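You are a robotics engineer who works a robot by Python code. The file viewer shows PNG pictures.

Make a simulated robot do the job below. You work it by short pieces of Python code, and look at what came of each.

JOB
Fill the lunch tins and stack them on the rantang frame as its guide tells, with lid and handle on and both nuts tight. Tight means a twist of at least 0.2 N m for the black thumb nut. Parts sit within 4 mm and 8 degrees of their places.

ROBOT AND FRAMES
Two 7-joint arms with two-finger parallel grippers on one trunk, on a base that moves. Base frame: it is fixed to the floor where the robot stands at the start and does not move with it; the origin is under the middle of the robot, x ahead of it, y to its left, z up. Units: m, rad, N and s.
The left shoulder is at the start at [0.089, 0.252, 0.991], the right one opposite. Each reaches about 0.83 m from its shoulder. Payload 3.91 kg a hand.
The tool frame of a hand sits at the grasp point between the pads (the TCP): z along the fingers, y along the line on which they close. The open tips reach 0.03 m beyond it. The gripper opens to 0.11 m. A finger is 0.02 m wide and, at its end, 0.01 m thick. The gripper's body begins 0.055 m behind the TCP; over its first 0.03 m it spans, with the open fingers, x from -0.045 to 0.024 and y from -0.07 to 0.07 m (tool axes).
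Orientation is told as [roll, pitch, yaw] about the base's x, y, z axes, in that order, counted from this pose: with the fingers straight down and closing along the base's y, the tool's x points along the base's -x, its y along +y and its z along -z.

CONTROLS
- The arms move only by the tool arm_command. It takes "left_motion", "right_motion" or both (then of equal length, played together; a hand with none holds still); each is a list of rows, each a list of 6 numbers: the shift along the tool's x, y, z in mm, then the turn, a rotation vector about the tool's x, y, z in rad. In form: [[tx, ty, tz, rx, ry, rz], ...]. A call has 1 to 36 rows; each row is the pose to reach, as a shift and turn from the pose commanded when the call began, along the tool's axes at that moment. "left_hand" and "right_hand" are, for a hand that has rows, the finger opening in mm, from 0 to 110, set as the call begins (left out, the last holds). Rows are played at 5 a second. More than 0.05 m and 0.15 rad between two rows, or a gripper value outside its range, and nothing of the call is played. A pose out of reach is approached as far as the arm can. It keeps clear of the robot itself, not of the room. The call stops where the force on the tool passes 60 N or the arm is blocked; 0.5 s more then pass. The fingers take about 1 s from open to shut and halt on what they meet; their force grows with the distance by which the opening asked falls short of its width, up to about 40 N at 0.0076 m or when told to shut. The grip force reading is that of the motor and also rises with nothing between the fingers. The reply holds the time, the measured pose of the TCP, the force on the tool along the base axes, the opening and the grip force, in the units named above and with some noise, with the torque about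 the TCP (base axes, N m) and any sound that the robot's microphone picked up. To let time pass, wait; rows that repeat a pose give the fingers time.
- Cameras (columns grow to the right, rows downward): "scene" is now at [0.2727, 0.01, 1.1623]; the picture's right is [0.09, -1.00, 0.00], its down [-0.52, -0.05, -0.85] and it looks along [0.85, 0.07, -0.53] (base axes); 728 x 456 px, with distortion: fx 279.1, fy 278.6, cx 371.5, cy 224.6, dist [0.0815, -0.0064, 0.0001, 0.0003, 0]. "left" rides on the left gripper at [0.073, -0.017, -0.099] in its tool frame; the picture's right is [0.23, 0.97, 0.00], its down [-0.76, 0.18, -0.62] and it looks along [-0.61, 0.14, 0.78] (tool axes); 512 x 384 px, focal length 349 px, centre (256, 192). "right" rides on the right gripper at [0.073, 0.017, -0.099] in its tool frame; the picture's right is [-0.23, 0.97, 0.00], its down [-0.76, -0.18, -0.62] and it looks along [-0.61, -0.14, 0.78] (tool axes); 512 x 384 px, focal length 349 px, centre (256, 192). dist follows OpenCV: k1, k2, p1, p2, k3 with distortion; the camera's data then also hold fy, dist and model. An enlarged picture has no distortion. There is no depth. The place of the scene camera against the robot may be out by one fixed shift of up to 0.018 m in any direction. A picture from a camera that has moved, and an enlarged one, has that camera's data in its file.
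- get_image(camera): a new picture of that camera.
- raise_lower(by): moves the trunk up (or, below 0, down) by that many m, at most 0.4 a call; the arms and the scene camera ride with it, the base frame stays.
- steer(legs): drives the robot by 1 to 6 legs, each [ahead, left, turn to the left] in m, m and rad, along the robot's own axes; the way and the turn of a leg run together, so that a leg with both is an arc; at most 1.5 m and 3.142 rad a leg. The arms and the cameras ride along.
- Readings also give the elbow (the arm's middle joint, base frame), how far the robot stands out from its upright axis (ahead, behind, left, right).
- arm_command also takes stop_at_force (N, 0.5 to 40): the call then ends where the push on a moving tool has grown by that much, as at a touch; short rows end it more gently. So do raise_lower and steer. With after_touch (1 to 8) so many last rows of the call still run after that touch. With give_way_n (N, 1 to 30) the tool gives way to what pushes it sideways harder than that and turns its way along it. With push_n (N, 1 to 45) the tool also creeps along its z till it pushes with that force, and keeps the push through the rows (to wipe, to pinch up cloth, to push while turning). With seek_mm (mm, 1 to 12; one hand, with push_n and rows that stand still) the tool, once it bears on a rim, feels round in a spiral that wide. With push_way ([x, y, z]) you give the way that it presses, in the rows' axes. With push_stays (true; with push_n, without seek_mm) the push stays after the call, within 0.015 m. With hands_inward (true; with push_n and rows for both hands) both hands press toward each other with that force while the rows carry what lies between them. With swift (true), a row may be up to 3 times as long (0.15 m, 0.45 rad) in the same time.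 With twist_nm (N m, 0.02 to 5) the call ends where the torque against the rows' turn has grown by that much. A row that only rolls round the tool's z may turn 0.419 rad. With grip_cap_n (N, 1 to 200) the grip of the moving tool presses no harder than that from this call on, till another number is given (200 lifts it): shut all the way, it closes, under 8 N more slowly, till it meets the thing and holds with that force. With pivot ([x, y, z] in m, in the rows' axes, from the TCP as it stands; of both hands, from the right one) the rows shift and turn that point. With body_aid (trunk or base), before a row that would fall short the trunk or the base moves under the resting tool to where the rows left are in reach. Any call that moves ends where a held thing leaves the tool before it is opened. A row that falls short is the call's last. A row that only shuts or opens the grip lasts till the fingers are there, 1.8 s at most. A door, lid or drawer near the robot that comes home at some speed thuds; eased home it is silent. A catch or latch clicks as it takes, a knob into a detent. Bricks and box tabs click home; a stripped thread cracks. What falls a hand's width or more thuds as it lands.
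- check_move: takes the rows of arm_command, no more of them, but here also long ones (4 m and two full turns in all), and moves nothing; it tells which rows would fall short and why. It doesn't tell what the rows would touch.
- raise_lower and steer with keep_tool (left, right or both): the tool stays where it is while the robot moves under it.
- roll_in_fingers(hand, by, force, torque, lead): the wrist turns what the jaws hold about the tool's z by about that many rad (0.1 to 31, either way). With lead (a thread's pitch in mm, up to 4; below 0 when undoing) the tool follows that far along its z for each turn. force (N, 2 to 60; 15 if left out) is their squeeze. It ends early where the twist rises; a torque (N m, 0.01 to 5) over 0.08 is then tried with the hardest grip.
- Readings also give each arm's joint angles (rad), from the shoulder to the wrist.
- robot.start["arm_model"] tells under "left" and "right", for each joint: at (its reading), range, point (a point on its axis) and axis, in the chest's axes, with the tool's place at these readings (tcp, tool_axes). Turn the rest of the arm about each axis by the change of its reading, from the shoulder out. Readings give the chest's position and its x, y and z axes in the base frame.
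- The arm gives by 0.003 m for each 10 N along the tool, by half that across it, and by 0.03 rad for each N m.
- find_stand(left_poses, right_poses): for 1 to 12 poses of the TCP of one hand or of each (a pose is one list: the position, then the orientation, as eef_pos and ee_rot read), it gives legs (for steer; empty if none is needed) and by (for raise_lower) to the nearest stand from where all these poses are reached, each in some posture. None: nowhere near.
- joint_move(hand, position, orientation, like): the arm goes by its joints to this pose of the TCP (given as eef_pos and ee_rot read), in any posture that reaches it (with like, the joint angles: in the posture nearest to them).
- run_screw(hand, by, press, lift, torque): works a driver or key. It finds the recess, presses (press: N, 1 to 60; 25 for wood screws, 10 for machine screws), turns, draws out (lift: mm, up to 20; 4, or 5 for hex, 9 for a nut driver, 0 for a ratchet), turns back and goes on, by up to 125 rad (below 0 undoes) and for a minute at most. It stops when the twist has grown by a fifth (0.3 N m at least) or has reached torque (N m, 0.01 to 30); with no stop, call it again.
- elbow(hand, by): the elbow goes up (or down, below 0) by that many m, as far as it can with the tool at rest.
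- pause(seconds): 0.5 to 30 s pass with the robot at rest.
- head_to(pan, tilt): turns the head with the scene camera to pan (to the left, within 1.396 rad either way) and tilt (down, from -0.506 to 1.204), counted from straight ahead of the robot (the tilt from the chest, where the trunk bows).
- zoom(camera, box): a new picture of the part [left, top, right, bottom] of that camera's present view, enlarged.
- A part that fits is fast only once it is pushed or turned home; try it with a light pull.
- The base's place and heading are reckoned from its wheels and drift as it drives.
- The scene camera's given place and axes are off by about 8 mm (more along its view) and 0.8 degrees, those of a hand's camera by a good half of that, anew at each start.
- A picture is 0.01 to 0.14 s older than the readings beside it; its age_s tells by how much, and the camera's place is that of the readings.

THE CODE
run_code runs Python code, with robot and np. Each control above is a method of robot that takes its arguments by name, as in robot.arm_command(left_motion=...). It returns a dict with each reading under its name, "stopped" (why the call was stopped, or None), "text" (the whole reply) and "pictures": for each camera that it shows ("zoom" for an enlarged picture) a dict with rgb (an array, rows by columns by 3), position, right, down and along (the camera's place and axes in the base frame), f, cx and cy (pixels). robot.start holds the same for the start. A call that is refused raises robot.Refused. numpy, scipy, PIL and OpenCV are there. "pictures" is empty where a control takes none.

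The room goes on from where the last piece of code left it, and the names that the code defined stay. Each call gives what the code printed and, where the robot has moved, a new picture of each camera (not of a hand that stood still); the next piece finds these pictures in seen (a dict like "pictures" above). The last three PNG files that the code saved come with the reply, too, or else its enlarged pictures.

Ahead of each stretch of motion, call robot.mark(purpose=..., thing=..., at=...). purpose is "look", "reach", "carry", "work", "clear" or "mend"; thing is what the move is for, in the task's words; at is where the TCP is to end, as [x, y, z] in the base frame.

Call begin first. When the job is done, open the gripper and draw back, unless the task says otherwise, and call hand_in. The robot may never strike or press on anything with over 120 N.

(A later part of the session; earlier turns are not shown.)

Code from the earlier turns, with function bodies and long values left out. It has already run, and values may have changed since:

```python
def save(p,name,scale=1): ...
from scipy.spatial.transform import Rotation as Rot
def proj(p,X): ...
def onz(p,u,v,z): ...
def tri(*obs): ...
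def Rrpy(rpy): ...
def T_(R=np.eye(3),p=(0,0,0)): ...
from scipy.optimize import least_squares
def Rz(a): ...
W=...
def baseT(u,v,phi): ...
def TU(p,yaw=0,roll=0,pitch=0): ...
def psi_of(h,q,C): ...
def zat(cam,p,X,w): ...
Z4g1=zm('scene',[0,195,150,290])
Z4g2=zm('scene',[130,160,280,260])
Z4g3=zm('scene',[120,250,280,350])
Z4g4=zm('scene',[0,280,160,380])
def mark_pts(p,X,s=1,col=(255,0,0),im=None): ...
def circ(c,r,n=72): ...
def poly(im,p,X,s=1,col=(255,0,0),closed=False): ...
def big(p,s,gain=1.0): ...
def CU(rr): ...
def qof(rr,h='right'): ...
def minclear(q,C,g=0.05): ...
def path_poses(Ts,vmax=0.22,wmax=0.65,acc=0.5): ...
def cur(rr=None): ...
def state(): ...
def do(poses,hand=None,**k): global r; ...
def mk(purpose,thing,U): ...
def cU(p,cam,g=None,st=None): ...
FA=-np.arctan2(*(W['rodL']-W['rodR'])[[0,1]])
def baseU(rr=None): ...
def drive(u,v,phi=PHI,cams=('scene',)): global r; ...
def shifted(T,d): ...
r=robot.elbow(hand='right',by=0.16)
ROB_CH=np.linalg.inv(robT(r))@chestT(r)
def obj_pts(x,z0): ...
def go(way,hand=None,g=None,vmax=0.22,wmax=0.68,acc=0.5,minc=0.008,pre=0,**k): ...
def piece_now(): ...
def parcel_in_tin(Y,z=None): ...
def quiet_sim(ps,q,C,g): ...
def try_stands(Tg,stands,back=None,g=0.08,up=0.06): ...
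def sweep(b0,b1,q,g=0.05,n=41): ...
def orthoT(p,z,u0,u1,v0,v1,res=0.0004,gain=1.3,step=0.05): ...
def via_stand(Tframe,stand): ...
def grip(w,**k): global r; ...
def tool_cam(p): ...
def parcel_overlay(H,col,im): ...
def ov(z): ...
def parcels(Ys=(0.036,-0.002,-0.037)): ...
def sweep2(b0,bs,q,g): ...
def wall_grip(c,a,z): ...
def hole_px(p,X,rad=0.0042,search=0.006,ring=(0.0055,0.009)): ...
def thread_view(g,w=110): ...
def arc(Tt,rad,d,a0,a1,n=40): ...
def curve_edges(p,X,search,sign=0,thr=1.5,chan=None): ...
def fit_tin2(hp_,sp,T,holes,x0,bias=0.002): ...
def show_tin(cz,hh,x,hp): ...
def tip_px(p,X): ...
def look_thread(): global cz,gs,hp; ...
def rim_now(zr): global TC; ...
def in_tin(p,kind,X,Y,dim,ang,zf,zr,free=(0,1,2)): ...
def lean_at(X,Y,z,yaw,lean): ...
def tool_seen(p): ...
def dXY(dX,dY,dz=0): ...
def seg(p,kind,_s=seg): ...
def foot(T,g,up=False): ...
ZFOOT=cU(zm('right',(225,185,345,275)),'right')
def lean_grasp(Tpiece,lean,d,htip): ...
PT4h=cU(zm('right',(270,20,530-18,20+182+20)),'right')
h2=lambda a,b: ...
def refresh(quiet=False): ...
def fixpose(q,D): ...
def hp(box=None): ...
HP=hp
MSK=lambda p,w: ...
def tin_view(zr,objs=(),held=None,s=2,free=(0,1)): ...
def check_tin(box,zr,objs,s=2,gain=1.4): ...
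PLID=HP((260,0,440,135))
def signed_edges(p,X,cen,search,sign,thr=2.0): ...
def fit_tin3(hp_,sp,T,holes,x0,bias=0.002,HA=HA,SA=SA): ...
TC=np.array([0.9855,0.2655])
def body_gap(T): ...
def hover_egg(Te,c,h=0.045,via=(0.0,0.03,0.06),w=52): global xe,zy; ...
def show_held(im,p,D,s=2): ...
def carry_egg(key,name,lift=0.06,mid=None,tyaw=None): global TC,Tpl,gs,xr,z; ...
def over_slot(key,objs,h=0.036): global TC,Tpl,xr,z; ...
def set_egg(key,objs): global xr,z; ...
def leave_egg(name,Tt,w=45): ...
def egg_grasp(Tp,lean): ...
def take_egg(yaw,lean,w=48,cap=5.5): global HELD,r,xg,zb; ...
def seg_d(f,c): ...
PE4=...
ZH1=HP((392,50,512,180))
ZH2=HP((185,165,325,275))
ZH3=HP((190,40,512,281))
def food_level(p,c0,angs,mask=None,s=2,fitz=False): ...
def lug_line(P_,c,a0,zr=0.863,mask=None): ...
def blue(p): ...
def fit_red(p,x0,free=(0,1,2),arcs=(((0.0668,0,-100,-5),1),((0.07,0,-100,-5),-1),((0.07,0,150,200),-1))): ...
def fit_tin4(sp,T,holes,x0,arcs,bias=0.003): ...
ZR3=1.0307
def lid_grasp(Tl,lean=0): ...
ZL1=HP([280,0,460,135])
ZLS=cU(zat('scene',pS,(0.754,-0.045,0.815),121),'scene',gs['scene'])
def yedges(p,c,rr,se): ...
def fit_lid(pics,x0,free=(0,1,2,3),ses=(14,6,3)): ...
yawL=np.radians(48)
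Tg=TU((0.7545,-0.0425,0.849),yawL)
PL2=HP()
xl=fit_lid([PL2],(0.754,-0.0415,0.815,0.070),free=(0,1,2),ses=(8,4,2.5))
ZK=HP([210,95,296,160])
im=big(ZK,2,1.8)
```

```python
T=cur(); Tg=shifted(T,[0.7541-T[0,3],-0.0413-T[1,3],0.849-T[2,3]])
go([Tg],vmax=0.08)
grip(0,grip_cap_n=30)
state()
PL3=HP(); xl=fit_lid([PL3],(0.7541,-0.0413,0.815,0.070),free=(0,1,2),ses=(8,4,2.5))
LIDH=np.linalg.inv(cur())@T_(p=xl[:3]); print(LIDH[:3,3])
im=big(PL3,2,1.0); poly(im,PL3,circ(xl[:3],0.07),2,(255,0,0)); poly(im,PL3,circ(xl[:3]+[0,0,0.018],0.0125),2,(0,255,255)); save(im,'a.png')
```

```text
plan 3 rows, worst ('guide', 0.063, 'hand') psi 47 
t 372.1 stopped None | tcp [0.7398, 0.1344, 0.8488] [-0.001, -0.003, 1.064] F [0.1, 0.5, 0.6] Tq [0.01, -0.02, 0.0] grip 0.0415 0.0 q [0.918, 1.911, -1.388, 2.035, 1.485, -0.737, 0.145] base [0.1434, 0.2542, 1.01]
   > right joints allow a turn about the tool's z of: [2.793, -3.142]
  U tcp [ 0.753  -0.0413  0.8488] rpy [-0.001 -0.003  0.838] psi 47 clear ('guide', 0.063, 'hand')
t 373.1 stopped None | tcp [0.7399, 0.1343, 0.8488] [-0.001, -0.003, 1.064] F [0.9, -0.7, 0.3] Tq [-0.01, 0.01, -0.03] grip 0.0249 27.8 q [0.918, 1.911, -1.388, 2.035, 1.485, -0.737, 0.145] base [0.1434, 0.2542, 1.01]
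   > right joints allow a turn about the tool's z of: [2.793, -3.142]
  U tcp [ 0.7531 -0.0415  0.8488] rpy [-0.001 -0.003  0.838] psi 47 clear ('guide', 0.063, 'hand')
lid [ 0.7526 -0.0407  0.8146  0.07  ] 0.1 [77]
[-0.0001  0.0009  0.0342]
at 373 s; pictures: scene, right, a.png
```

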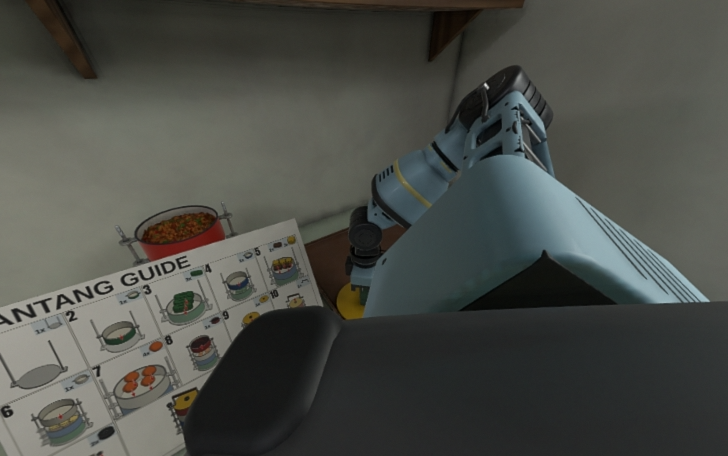

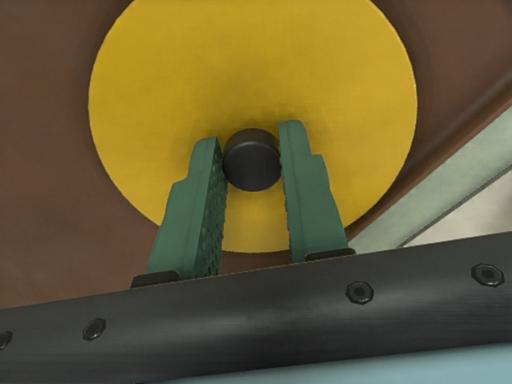

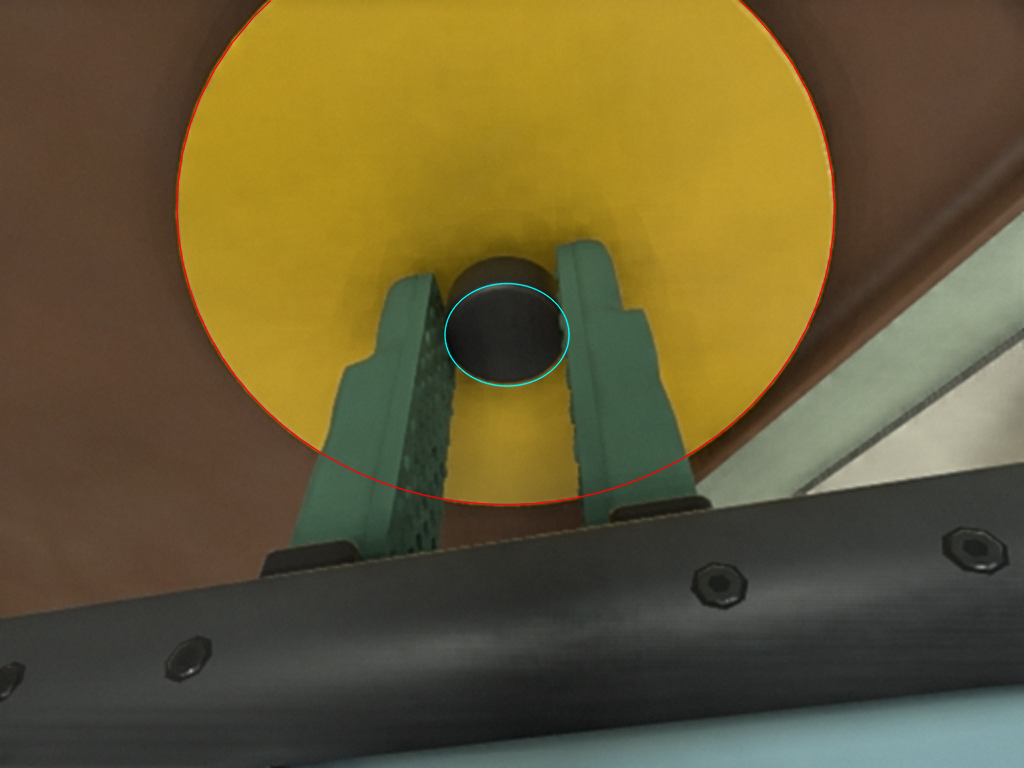

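```python
STF=(0.207,0.303,np.radians(70))
for yaw in (60,73,85):
  for uu in (0.89,0.90):
    Tf=TU((uu,0.262,1.12),np.radians(yaw)); Tv=via_stand(Tf,STF)
    ps=path_poses([cur(),shifted(cur(),[0.0,-0.005,0.06]),Tv]); q,ok,mg,w=quiet_sim(ps,qof(r),CU(r),0.025)
    print(yaw,uu,Tv[:3,3].round(3),ok,round(mg,2),round(w,3),'psi',round(np.degrees(psi_of('right',q,CU(r)))))
    sweep(baseU(),STF,q,0.025)
    C=baseT(*STF)@ROB_CH
    ps=path_poses([Tf,TU((0.93,0.263,1.105),np.radians(yaw)),TU((0.9855,0.265,1.088),np.radians(yaw)),TU((0.9855,0.265,1.068),np.radians(yaw))]); q,ok,mg,w=quiet_sim(ps,q,C,0.025)
    print('    ',ok,round(mg,2),round(w,3),'psi',round(np.degrees(psi_of('right',q,C))),minclear(q,C,0.025))
```

```text
60 0.89 [ 0.8   -0.118  1.12 ] True 0.26 0.065 psi 66
 sweep worst ('guide', 0.026, 'hand') [0.861 0.059 1.12 ] max base u 0.209 tool end [0.887 0.262 1.12 ]
     True 0.31 0.026 psi 69 ('bracket', 0.05, 'wrist')
60 0.9 [ 0.809 -0.122  1.12 ] True 0.28 0.065 psi 66
 sweep worst ('shelf', 0.028, 'fore') [0.897 0.262 1.12 ] max base u 0.209 tool end [0.897 0.262 1.12 ]
     True 0.33 0.026 psi 69 ('bracket', 0.05, 'wrist')
73 0.89 [ 0.8   -0.118  1.12 ] True 0.27 0.065 psi 68
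 sweep worst ('guide', 0.025, 'hand') [0.861 0.059 1.12 ] max base u 0.209 tool end [0.887 0.262 1.12 ]
     True 0.32 0.028 psi 70 ('bracket', 0.05, 'wrist')
73 0.9 [ 0.809 -0.122  1.12 ] True 0.28 0.065 psi 68
 sweep worst ('shelf', 0.029, 'fore') [0.897 0.262 1.12 ] max base u 0.209 tool end [0.897 0.262 1.12 ]
     True 0.34 0.027 psi 70 ('bracket', 0.05, 'wrist')
85 0.89 [ 0.8   -0.118  1.12 ] True 0.28 0.065 psi 69
 sweep worst ('guide', 0.025, 'hand') [0.861 0.059 1.12 ] max base u 0.209 tool end [0.887 0.262 1.12 ]
     True 0.33 0.028 psi 71 ('bracket', 0.05, 'wrist')
85 0.9 [ 0.809 -0.122  1.12 ] True 0.29 0.065 psi 69
 sweep worst ('guide', 0.03, 'hand') [0.87  0.056 1.12 ] max base u 0.209 tool end [0.897 0.262 1.12 ]
     True 0.35 0.028 psi 70 ('bracket', 0.05, 'wrist')
at 373 s; pictures: none, as the robot has not moved
```

```python
Tf=TU((0.90,0.262,1.121),np.radians(73)); Tv=via_stand(Tf,STF)
mk('carry','yellow lid',(0.9855,0.265,1.068))
go([shifted(cur(),[0.002,-0.004,0.06]),Tv],vmax=0.2)
print(r['right_force'] if 'right_force' in r else [k for k in r])
PL4=HP(); c=(cur()@LIDH)[:3,3]; xl=fit_lid([PL4],(*c,0.070),free=(0,1,2),ses=(8,4,2.5)); print((np.linalg.inv(cur())@T_(p=xl[:3]))[:3,3])
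sweep(baseU(),STF,qof(r),0.025)
```

```text
plan 10 rows, worst ('guide', 0.065, 'hand') psi 69 
t 375.5 stopped None | tcp [0.813, 0.0694, 1.1204] [0.001, 0.006, 1.063] F [0.1, 0.4, -0.3] Tq [0.0, 0.05, 0.01] grip 0.0249 27.8 q [1.084, 2.278, -0.972, 1.77, 2.049, -1.391, -0.445] base [0.1434, 0.2542, 1.01]
   > right joints allow a turn about the tool's z of: [3.84, -2.618]
  U tcp [ 0.8098 -0.1211  1.1204] rpy [0.001 0.006 0.837] psi 64 clear ('shelf', 0.068, 'wrist')
[0.1, 0.4, -0.3]
lid [ 0.8089 -0.1206  1.0858  0.07  ] 0.12 [78]
[0.0001 0.0009 0.0346]
 sweep worst ('shelf', 0.027, 'fore') [0.897 0.254 1.118] max base u 0.209 tool end [0.897 0.264 1.118]
at 375 s; pictures: scene, right
```

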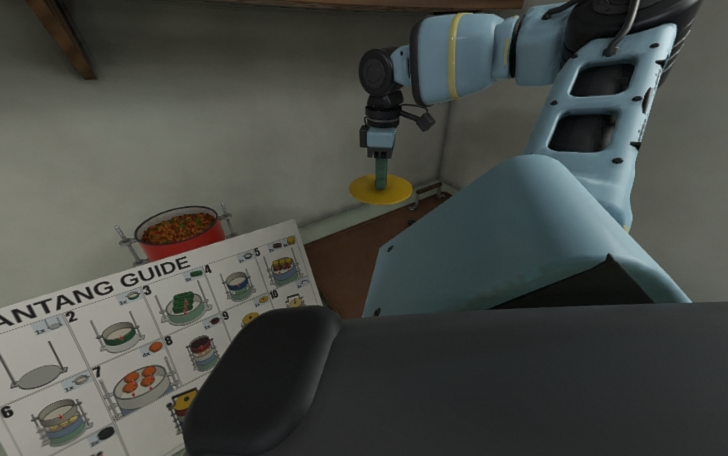

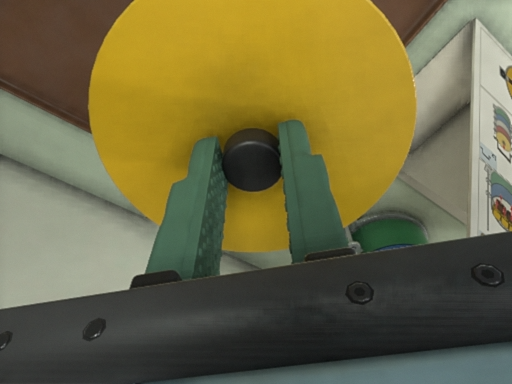

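```python
gs=drive(*STF)
pS=cU(robot.get_image(camera='scene')['pictures']['scene'],'scene',gs['scene'])
Z=cU(zat('scene',pS,(0.94,0.265,1.06),121),'scene',gs['scene'])
Tl=cur()@LIDH
im=big(Z,2,1.5); poly(im,Z,circ(Tl[:3,3],0.07),2,(255,0,0)); poly(im,Z,circ((*TC[:2],ZR3),0.07),2,(0,255,255)); save(im,'a.png')
PL5=HP(); im=big(PL5,2,1.2); poly(im,PL5,circ((*TC[:2],ZR3),0.07),2,(0,255,255)); im=mark_pts(PL5,[(0.9878,0.3508,1.0566),(0.9834,0.1784,1.0567)],2,im=im); save(im,'b.png')
```

```text
leg [0.0842 0.0438 0.4381]
t 377.5 stopped None | tcp [0.8168, 0.4626, 1.1196] [-0.001, 0.008, 1.499] F [0.9, 0.2, -1.3] Tq [-0.02, 0.01, -0.01] grip 0.0249 27.2 q [1.082, 2.276, -0.972, 1.768, 2.049, -1.389, -0.445] base [0.1327, 0.3508, 1.449]
scene S139 card matches 44
rms 0.38 n 44 bad []
('st', 34) [ 5.6 -7.7 73.3] +- [1.1 1.1 1.5]
  base [0.2113 0.303  1.2223]
  U tcp [0.903  0.2582 1.1196] rpy [-0.001  0.008  1.272] psi 64 clear ('shelf', 0.022, 'fore')
at 378 s; pictures: scene, right, left, a.png, b.png
```

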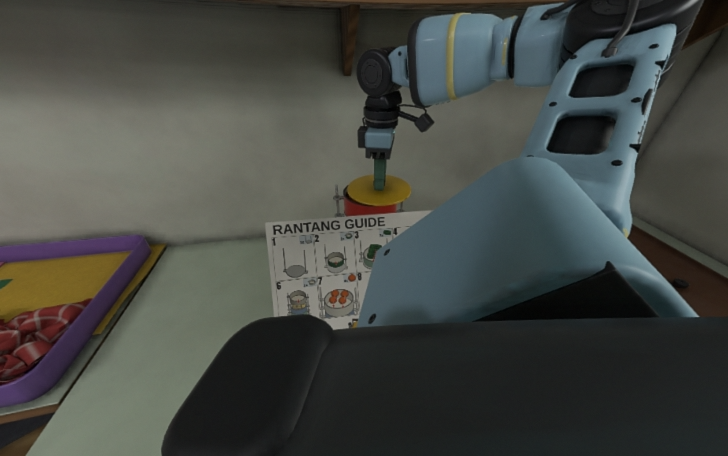

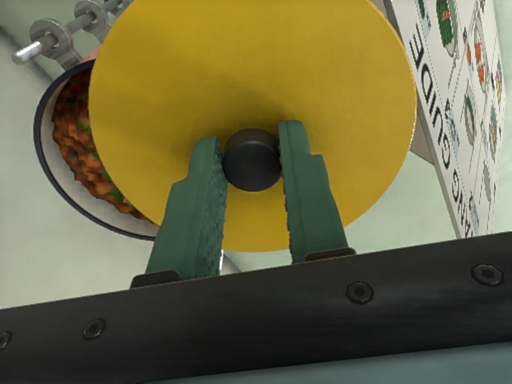

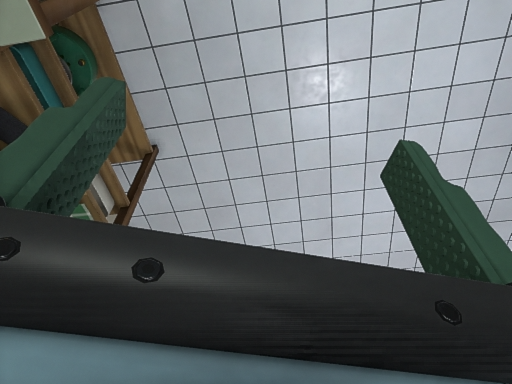

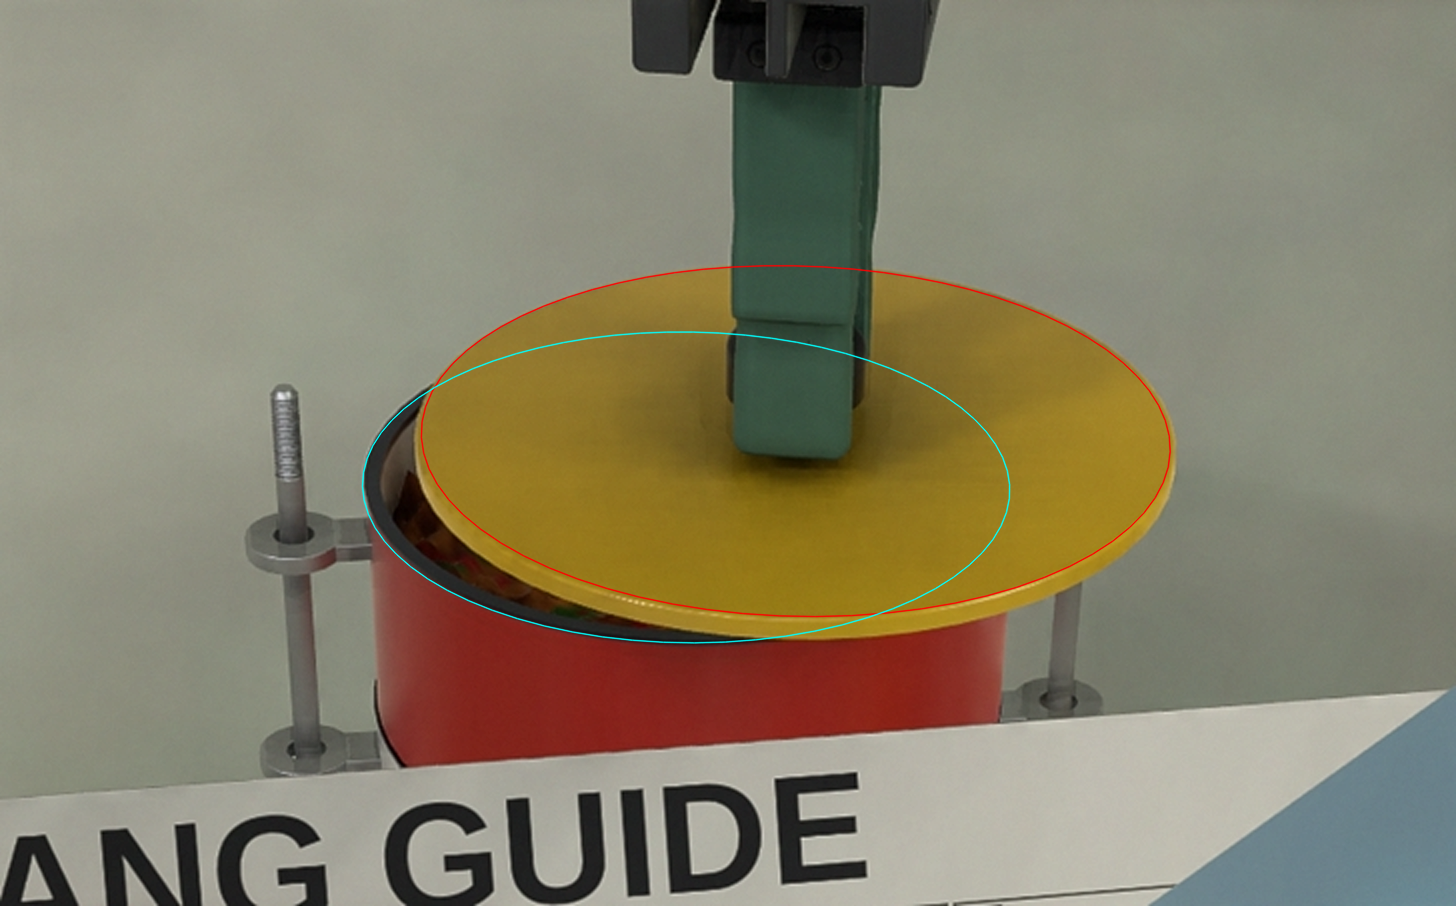

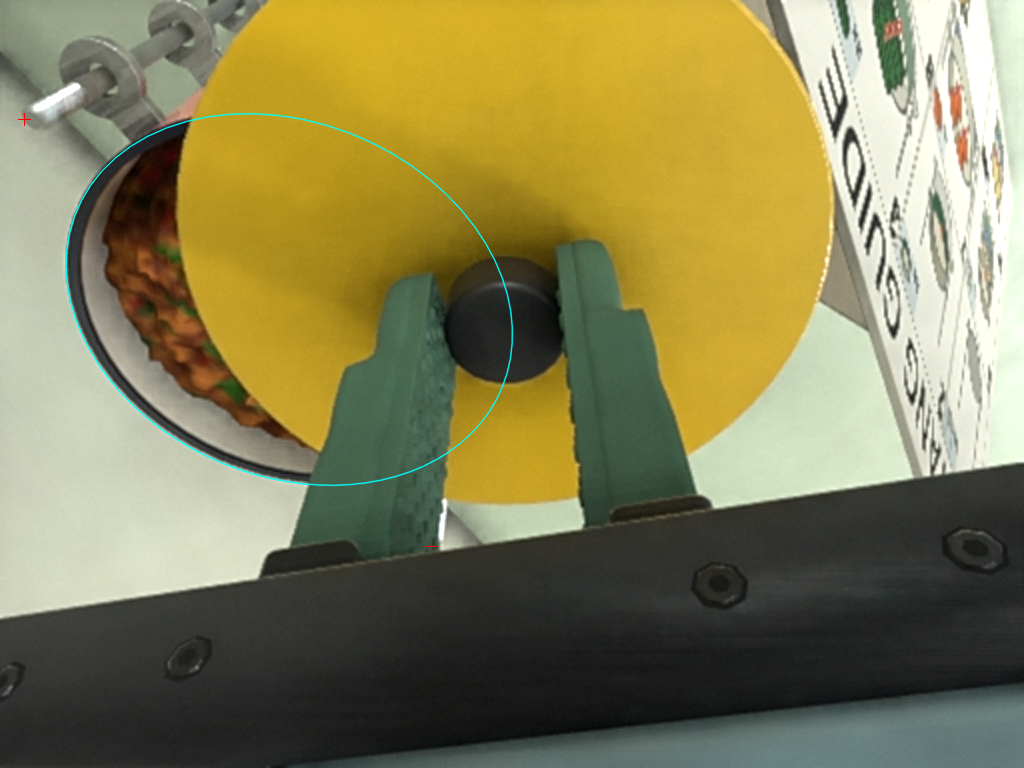

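```python
T=cur(); yw=1.272
Tg=TU((TC[0]-0.0003,TC[1]+0.0002,1.083),yw,0,0.002)
off=(Tg@LIDH)[:3,3]-Tg[:3,3]; print(off)
Tg=shifted(Tg,[-off[0]*0.5,-off[1]*0.5,0])
go([TU((0.945,0.2635,1.099),yw,0,0.004),Tg],vmax=0.12)
Z=cU(zat('scene',pS,(0.985,0.265,1.04),121),'scene',gs['scene'])
Tl=cur()@LIDH; print(Tl[:3,3],TC)
im=big(Z,2,1.5); poly(im,Z,circ(Tl[:3,3],0.0705),2,(255,0,0)); poly(im,Z,circ((*TC[:2],ZR3),0.07),2,(0,255,255)); save(im,'a.png')
PL6=HP(); im=big(PL6,2,1.2); poly(im,PL6,circ((*TC[:2],ZR3),0.07),2,(0,255,255)); im=mark_pts(PL6,[(0.9878,0.3508,1.0566),(0.9834,0.1784,1.0567)],2,im=im); save(im,'b.png')
```

```text
[-0.0009  0.0003 -0.0342]
 plan 5 rows, worst ('shelf', 0.021, 'fore') psi 70 
t 379.0 stopped None | tcp [0.8964, 0.4877, 1.0833] [0.002, -0.001, 1.5] F [0.3, 0.9, -1.2] Tq [-0.02, -0.01, 0.0] grip 0.0249 27.7 q [0.991, 2.04, -0.932, 1.41, 1.981, -1.414, -0.585] base [0.1326, 0.3509, 1.449]
   > right joints allow a turn about the tool's z of: [4.014, -2.443]
  U tcp [0.9862 0.2647 1.0833] rpy [ 0.002 -0.001  1.273] psi 66 clear ('shelf', 0.036, 'fore')
[0.9853 0.2652 1.0491] [0.9855 0.2654]
at 379 s; pictures: scene, right, a.png, b.png
```

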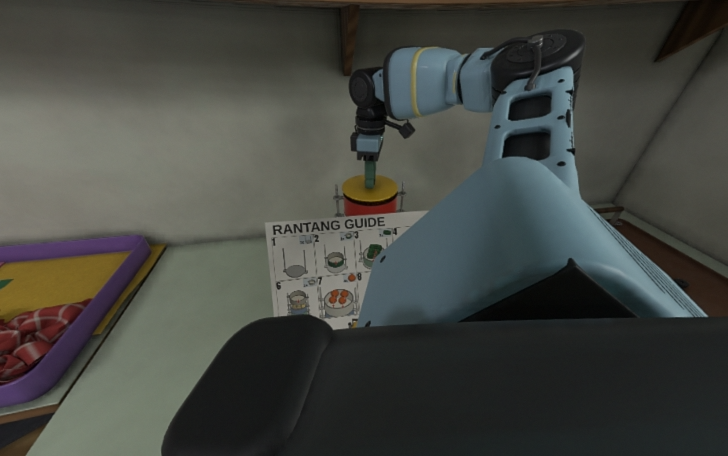

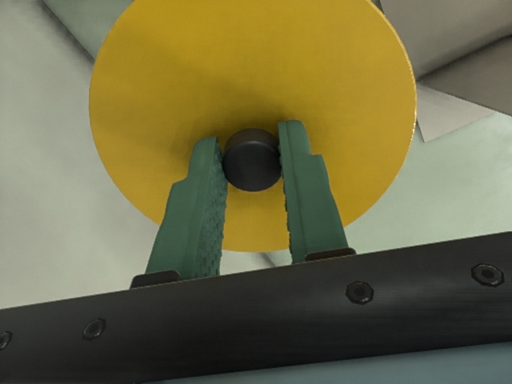

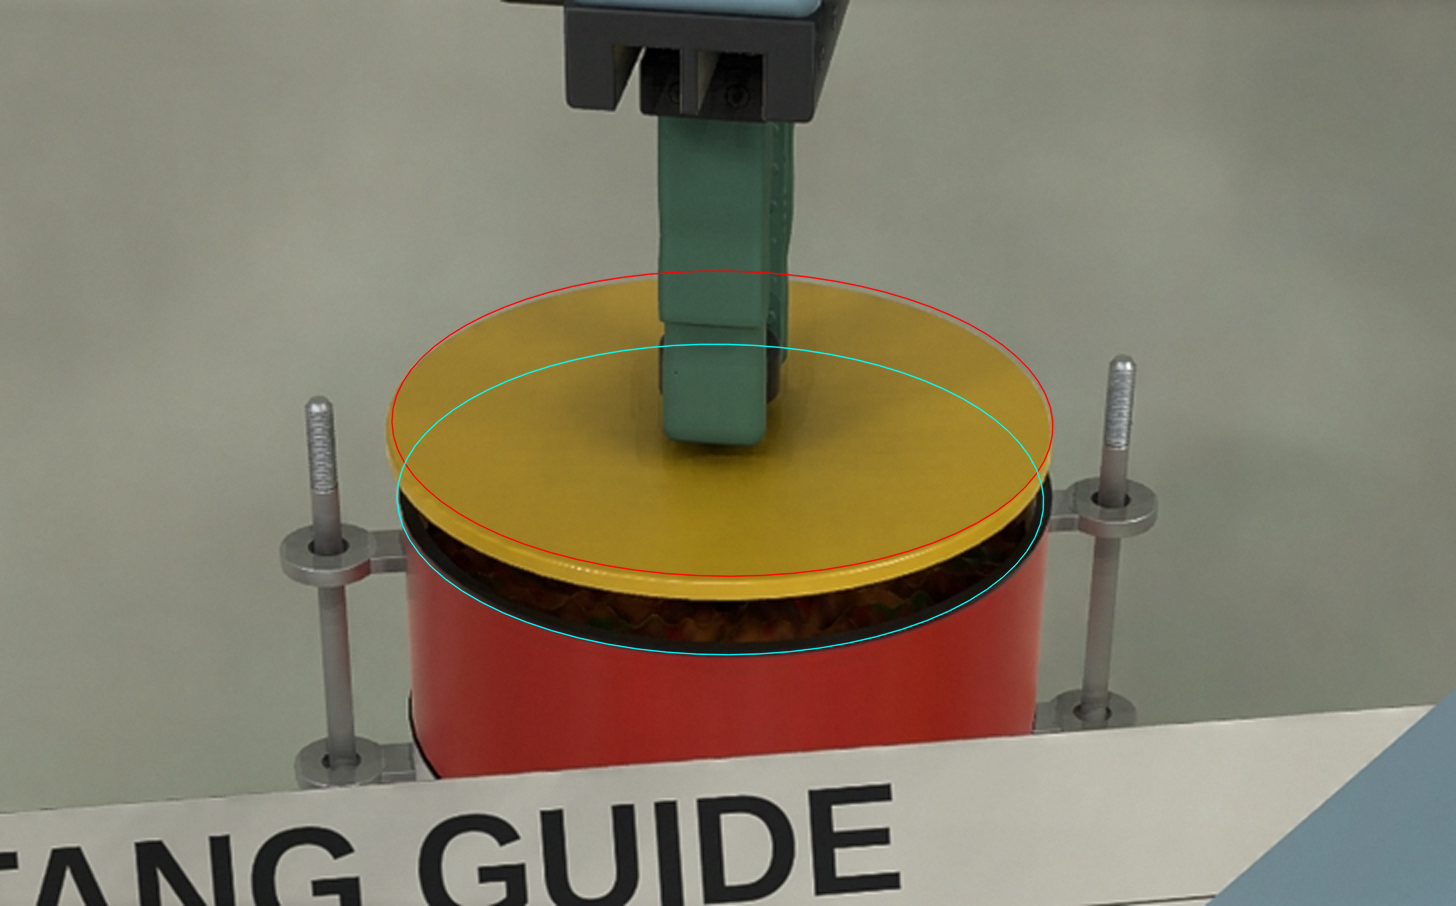

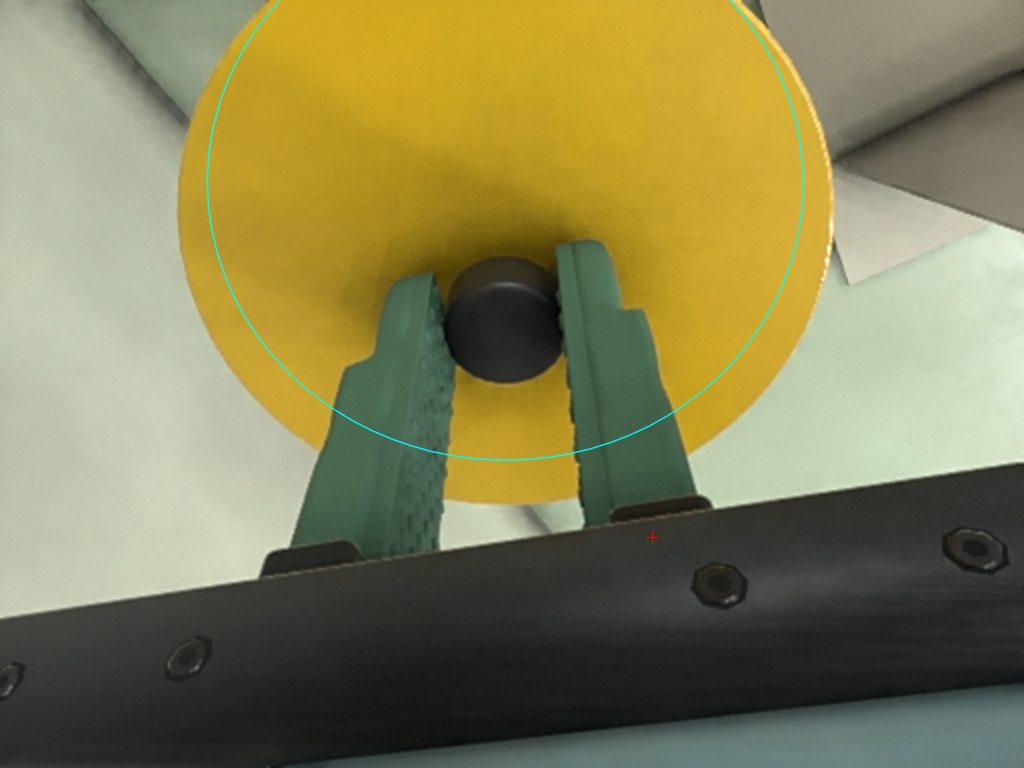

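```python
def rim_edges(p,c,rr,a0,a1,se,sg):
    t=np.radians(np.linspace(a0,a1,60)); X=np.array(c)+rr*np.c_[np.cos(t),np.sin(t),0*t]; return X,signed_edges(p,X,np.array(c),se,sg,3)
x=np.array([*TC[:2],ZR3])
for free in ([0,1],[0,1,2]):
  for se in (4,2.5):
    E=[(rr,rim_edges(PL5,x,rr,-35,55,se,sg)[1]) for rr,sg in((0.07,1),(0.0668,-1))]
    def f(y):
        z=x.copy(); z[free]=y
        return np.concatenate([[(proj(PL5,rim_edges.__globals__['np'].array(z)+rr*np.c_[np.cos(np.radians(np.linspace(-35,55,60))),np.sin(np.radians(np.linspace(-35,55,60))),np.zeros(60)])[i]-q)@n for i,q,n in ed] for rr,ed in E if ed])
    s=least_squares(f,x[free],loss='cauchy',f_scale=0.5,x_scale=0.001); x[free]=s.x
  print(x.round(4),np.median(np.abs(s.fun)).round(2),[len(e[1]) for e in E])
print('rod R in PL5',onz(PL5,*h2(33,117),1.0555))
im=big(PL5,4,1.2)[150:1050,0:900]; im=big(PL5,4,1.2); poly(im,PL5,circ(x,0.07),4,(0,255,255)); poly(im,PL5,circ(x,0.0668),4,(0,255,255)); save(im[50:1050,0:1000],'a.png')
a=np.asarray(Z['rgb']); save(np.hstack([a[180:290,130:250],a[160:270,480:600]]),'b.png',6)
```

```text
[0.9826 0.2643 1.0307] 0.38 [37, 59]
[0.9677 0.2583 1.0459] 0.78 [55, 52]
rod R in PL5 [0.982  0.179  1.0555]
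at 379 s; pictures: a.png, b.png
```

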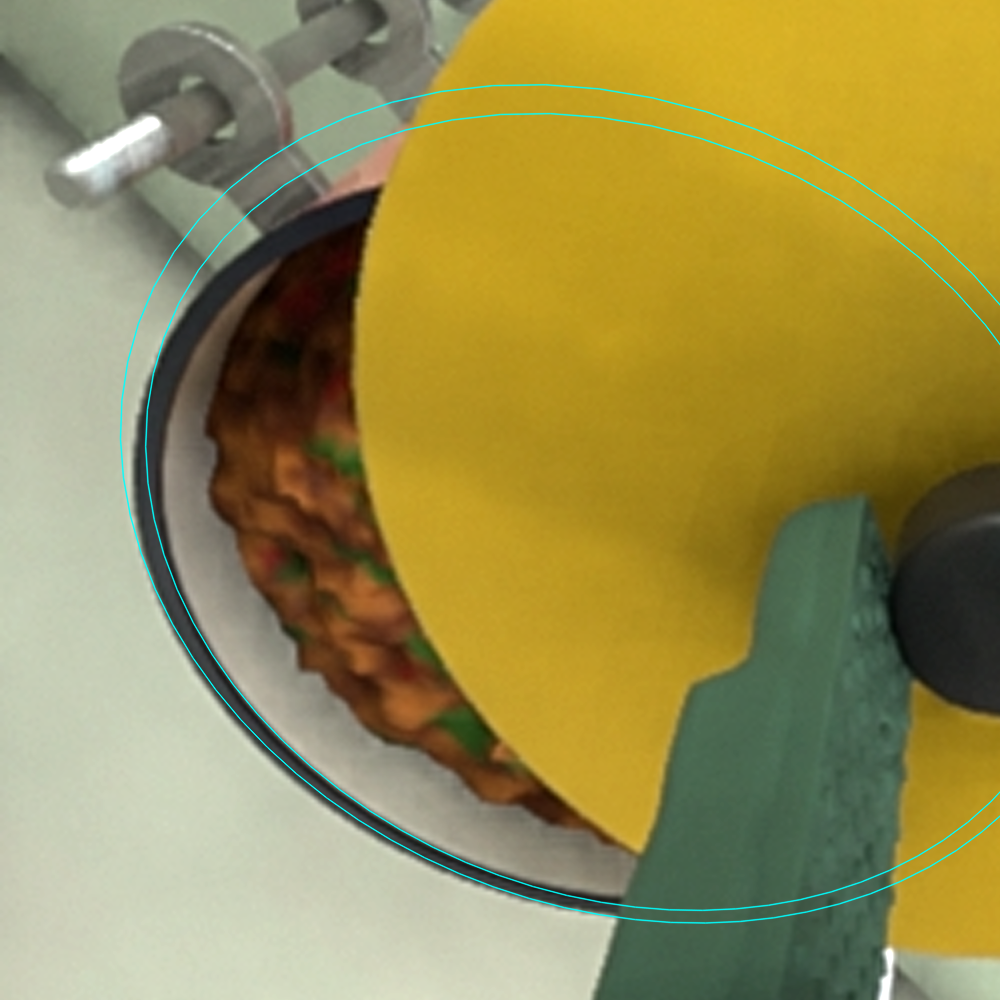

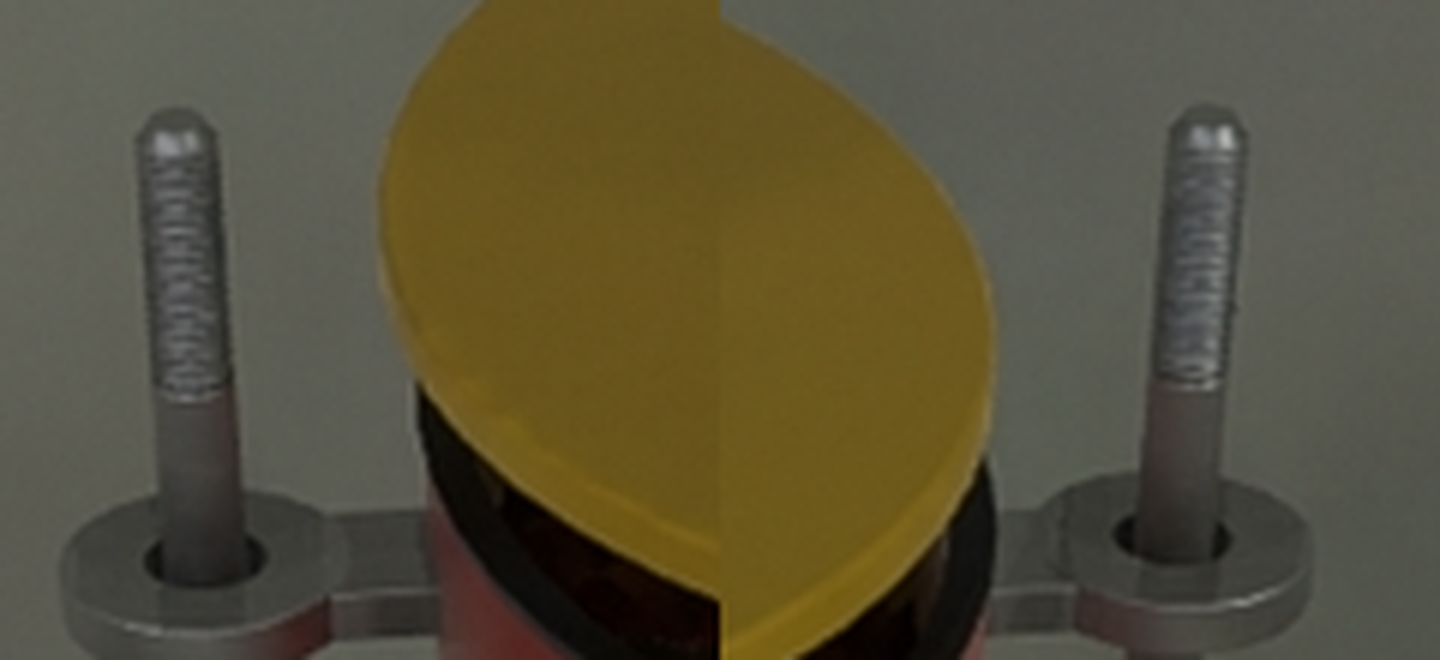

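```python
T=cur(); d=dXY(0.0014,0.0002)
ps=[shifted(T,d+[0,0,-0.003])]+[shifted(T,d+[0,0,-z_]) for z_ in (0.006,0.008,0.010,0.012,0.014,0.016,0.0175)]
do(ps,stop_at_force=4)
Z=cU(zat('scene',pS,(0.985,0.265,1.04),121),'scene',gs['scene'])
Tl=cur()@LIDH; print(Tl[:3,3],TC)
im=big(Z,2,1.5); save(im,'a.png'); print(r['text'])
```

```text
t 381.1 stopped stopped in row 8 (right hand): the force on the tool changed by as much as was asked; the commanded pose now lies on the row's line, as far along as the tool got | tcp [0.8966, 0.4869, 1.0709] [0.0, -0.002, 1.498] F [-0.3, 0.2, 0.7] Tq [0.0, 0.04, 0.03] grip 0.0249 27.7 q [1.0, 2.035, -0.967, 1.421, 1.977, -1.381, -0.585] base [0.1327, 0.3509, 1.449]
   > right joints allow a turn about the tool's z of: [4.014, -2.443]
   > stopped in row 8 (right hand): the force on the tool changed by as much as was asked; the commanded pose now lies on the row's line, as far along as the tool got
  U tcp [0.9862 0.2639 1.0709] rpy [ 0.    -0.002  1.271] psi 65 clear ('shelf', 0.045, 'fore')
[0.9854 0.2644 1.0367] [0.9855 0.2654]
time: 381.1
left_eef_pos: [-0.0241, 0.8542, 1.2434]
left_ee_rot: [0.002, -0.005, 1.449]
left_force: [0.5, 0.2, 0.6]
left_ft_torque: [0.0, 0.03, -0.01]
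left_grip_width: 0.11
left_finger_force: 0.0
left_joint angles: [2.272, 0.663, -1.346, 1.562, -1.278, 2.002, -2.149]
left_elbow: [-0.2563, 0.7072, 1.298]
right_eef_pos: [0.8966, 0.4869, 1.0709]
right_ee_rot: [0.0, -0.002, 1.498]
right_force: [-0.3, 0.2, 0.7]
right_ft_torque: [0.0, 0.04, 0.03]
right_grip_width: 0.0249
right_finger_force: 27.7
right_joint angles: [1.0, 2.035, -0.967, 1.421, 1.977, -1.381, -0.585]
right_elbow: [0.6906, 0.2618, 1.3079]
right joints allow a turn about the tool's z of: [4.014, -2.443]
trunk travel left (down, up): [-0.453, 0.061]
robot x, y, heading: [0.1327, 0.3509, 1.449]
stands out: [0.532, 0.28, 0.509, 0.796]
chest position: [0.1374, 0.3763, 1.2033]
chest axes: [[0.1162, 0.9314, -0.3449], [-0.9923, 0.1238, -0.0001], [0.0427, 0.3422, 0.9386]]
head pan, tilt: [-1.389, 0.62]
stopped in row 8 (right hand): the force on the tool changed by as much as was asked; the commanded pose now lies on the row's line, as far along as the tool got
at 381 s; pictures: scene, right, a.png
```

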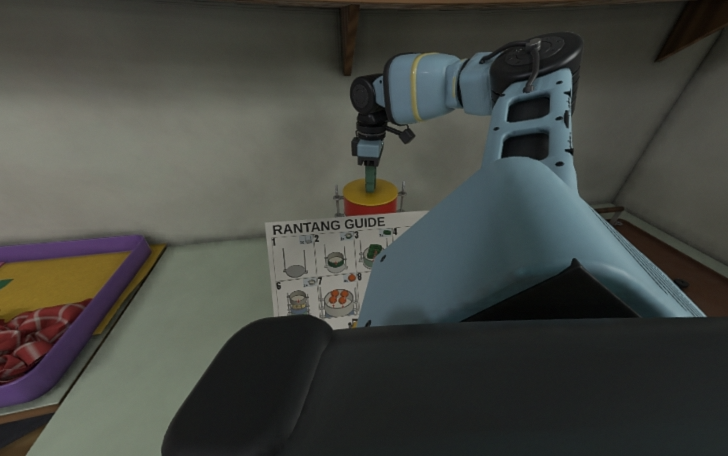

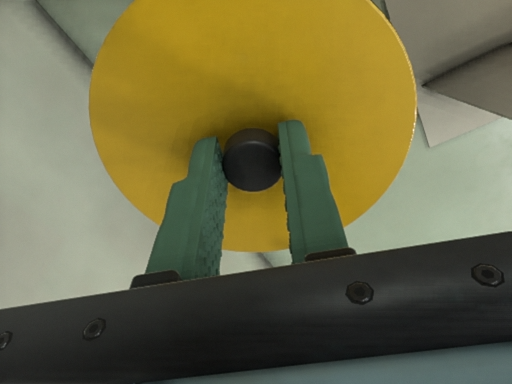

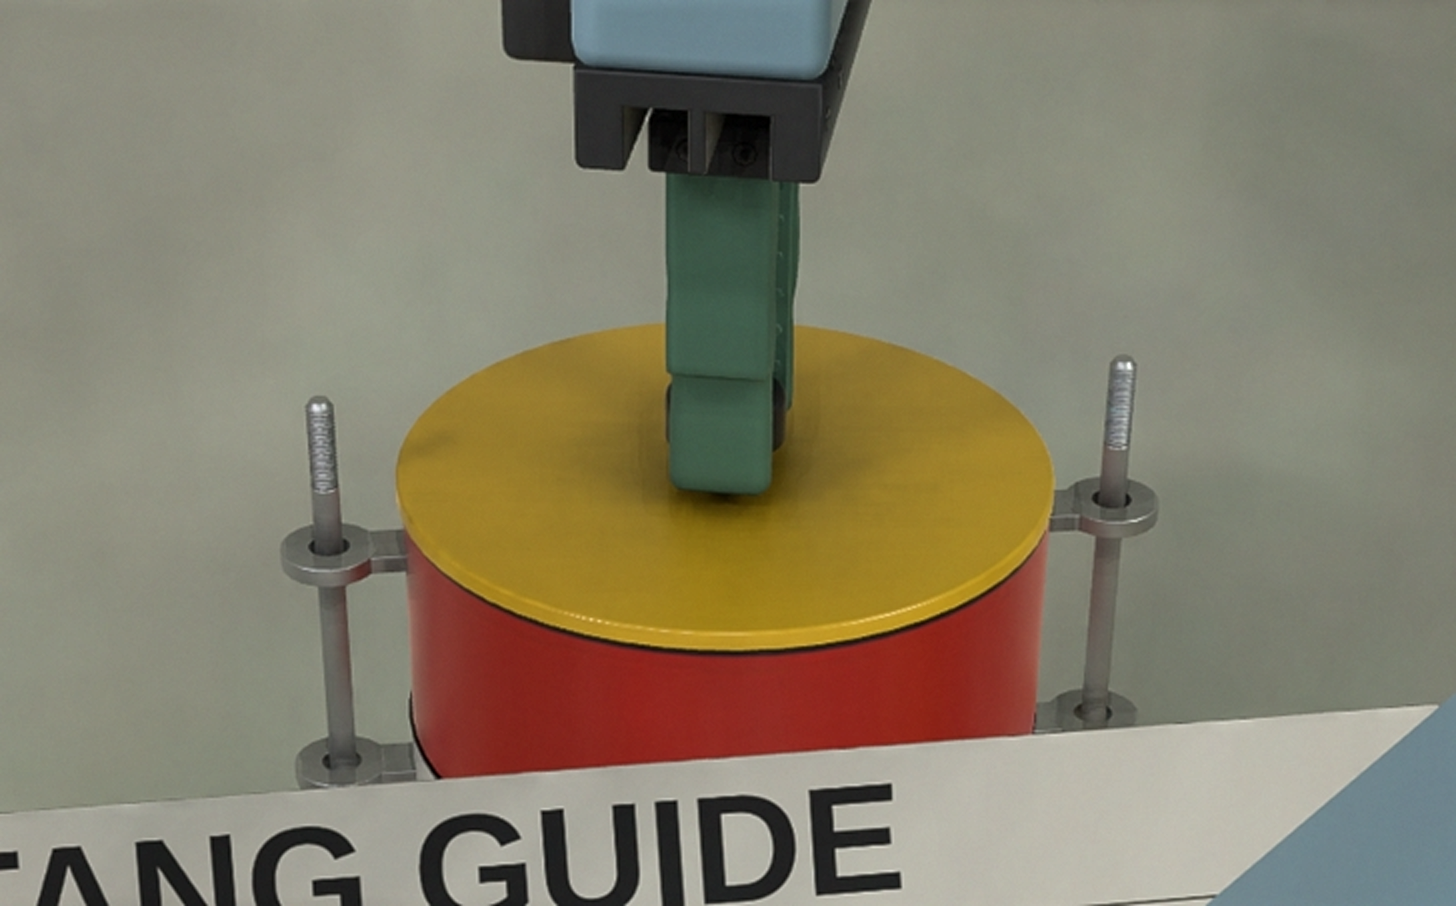

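```python
def Ry(a): return Rot.from_rotvec([0,a,0]).as_matrix() if 'Rot' in globals() else np.array([[np.cos(a),0,np.sin(a)],[0,1,0],[-np.sin(a),0,np.cos(a)]])
def hgrasp(H,lean,dz=0.012,dv=0): return H@T_(p=(0,dv,0.063))@T_(Ry(-lean)@Rrpy([0,0,np.pi/2]))@T_(p=(0,0,-dz))
H0=T_(Rz(0.0175),(1.0345,-0.5205,0.806)); HF=lambda z,du=0,dv=0: T_(Rz(FA),(0.9856+du,0.2646+dv,z))
print(hgrasp(H0,np.radians(45)).round(3))
print(W)
```

```text
[[ 0.017 -0.707  0.707  1.026]
 [-1.    -0.012  0.012 -0.521]
 [-0.    -0.707 -0.707  0.877]
 [ 0.     0.     0.     1.   ]]
{'rodL': array([0.9878, 0.3508, 1.0566]), 'rodR': array([0.9834, 0.1784, 1.0567]), 'gtop': (0.831, 1.065), 'gbot': (0.678, 0.805), 'gv': (0.074, 0.496), 'shelf': (0.9, 1.398), 'wall': 1.15, 'rwall': -0.72}
at 381 s; pictures: none, as the robot has not moved
```

```python
save(np.vstack([np.hstack([big(ZH1,1.4,1.3),big(ZH2,1.4,1.3)]),np.hstack([big(ZH3,1.4,1.3),big(PE4,1.4,1.3)])]),'a.png'); save(big(PT4h,2,1.3),'b.png'); save(big(ZFOOT,2,1.3),'c.png')
```

```text
at 381 s; pictures: a.png, b.png, c.png
```

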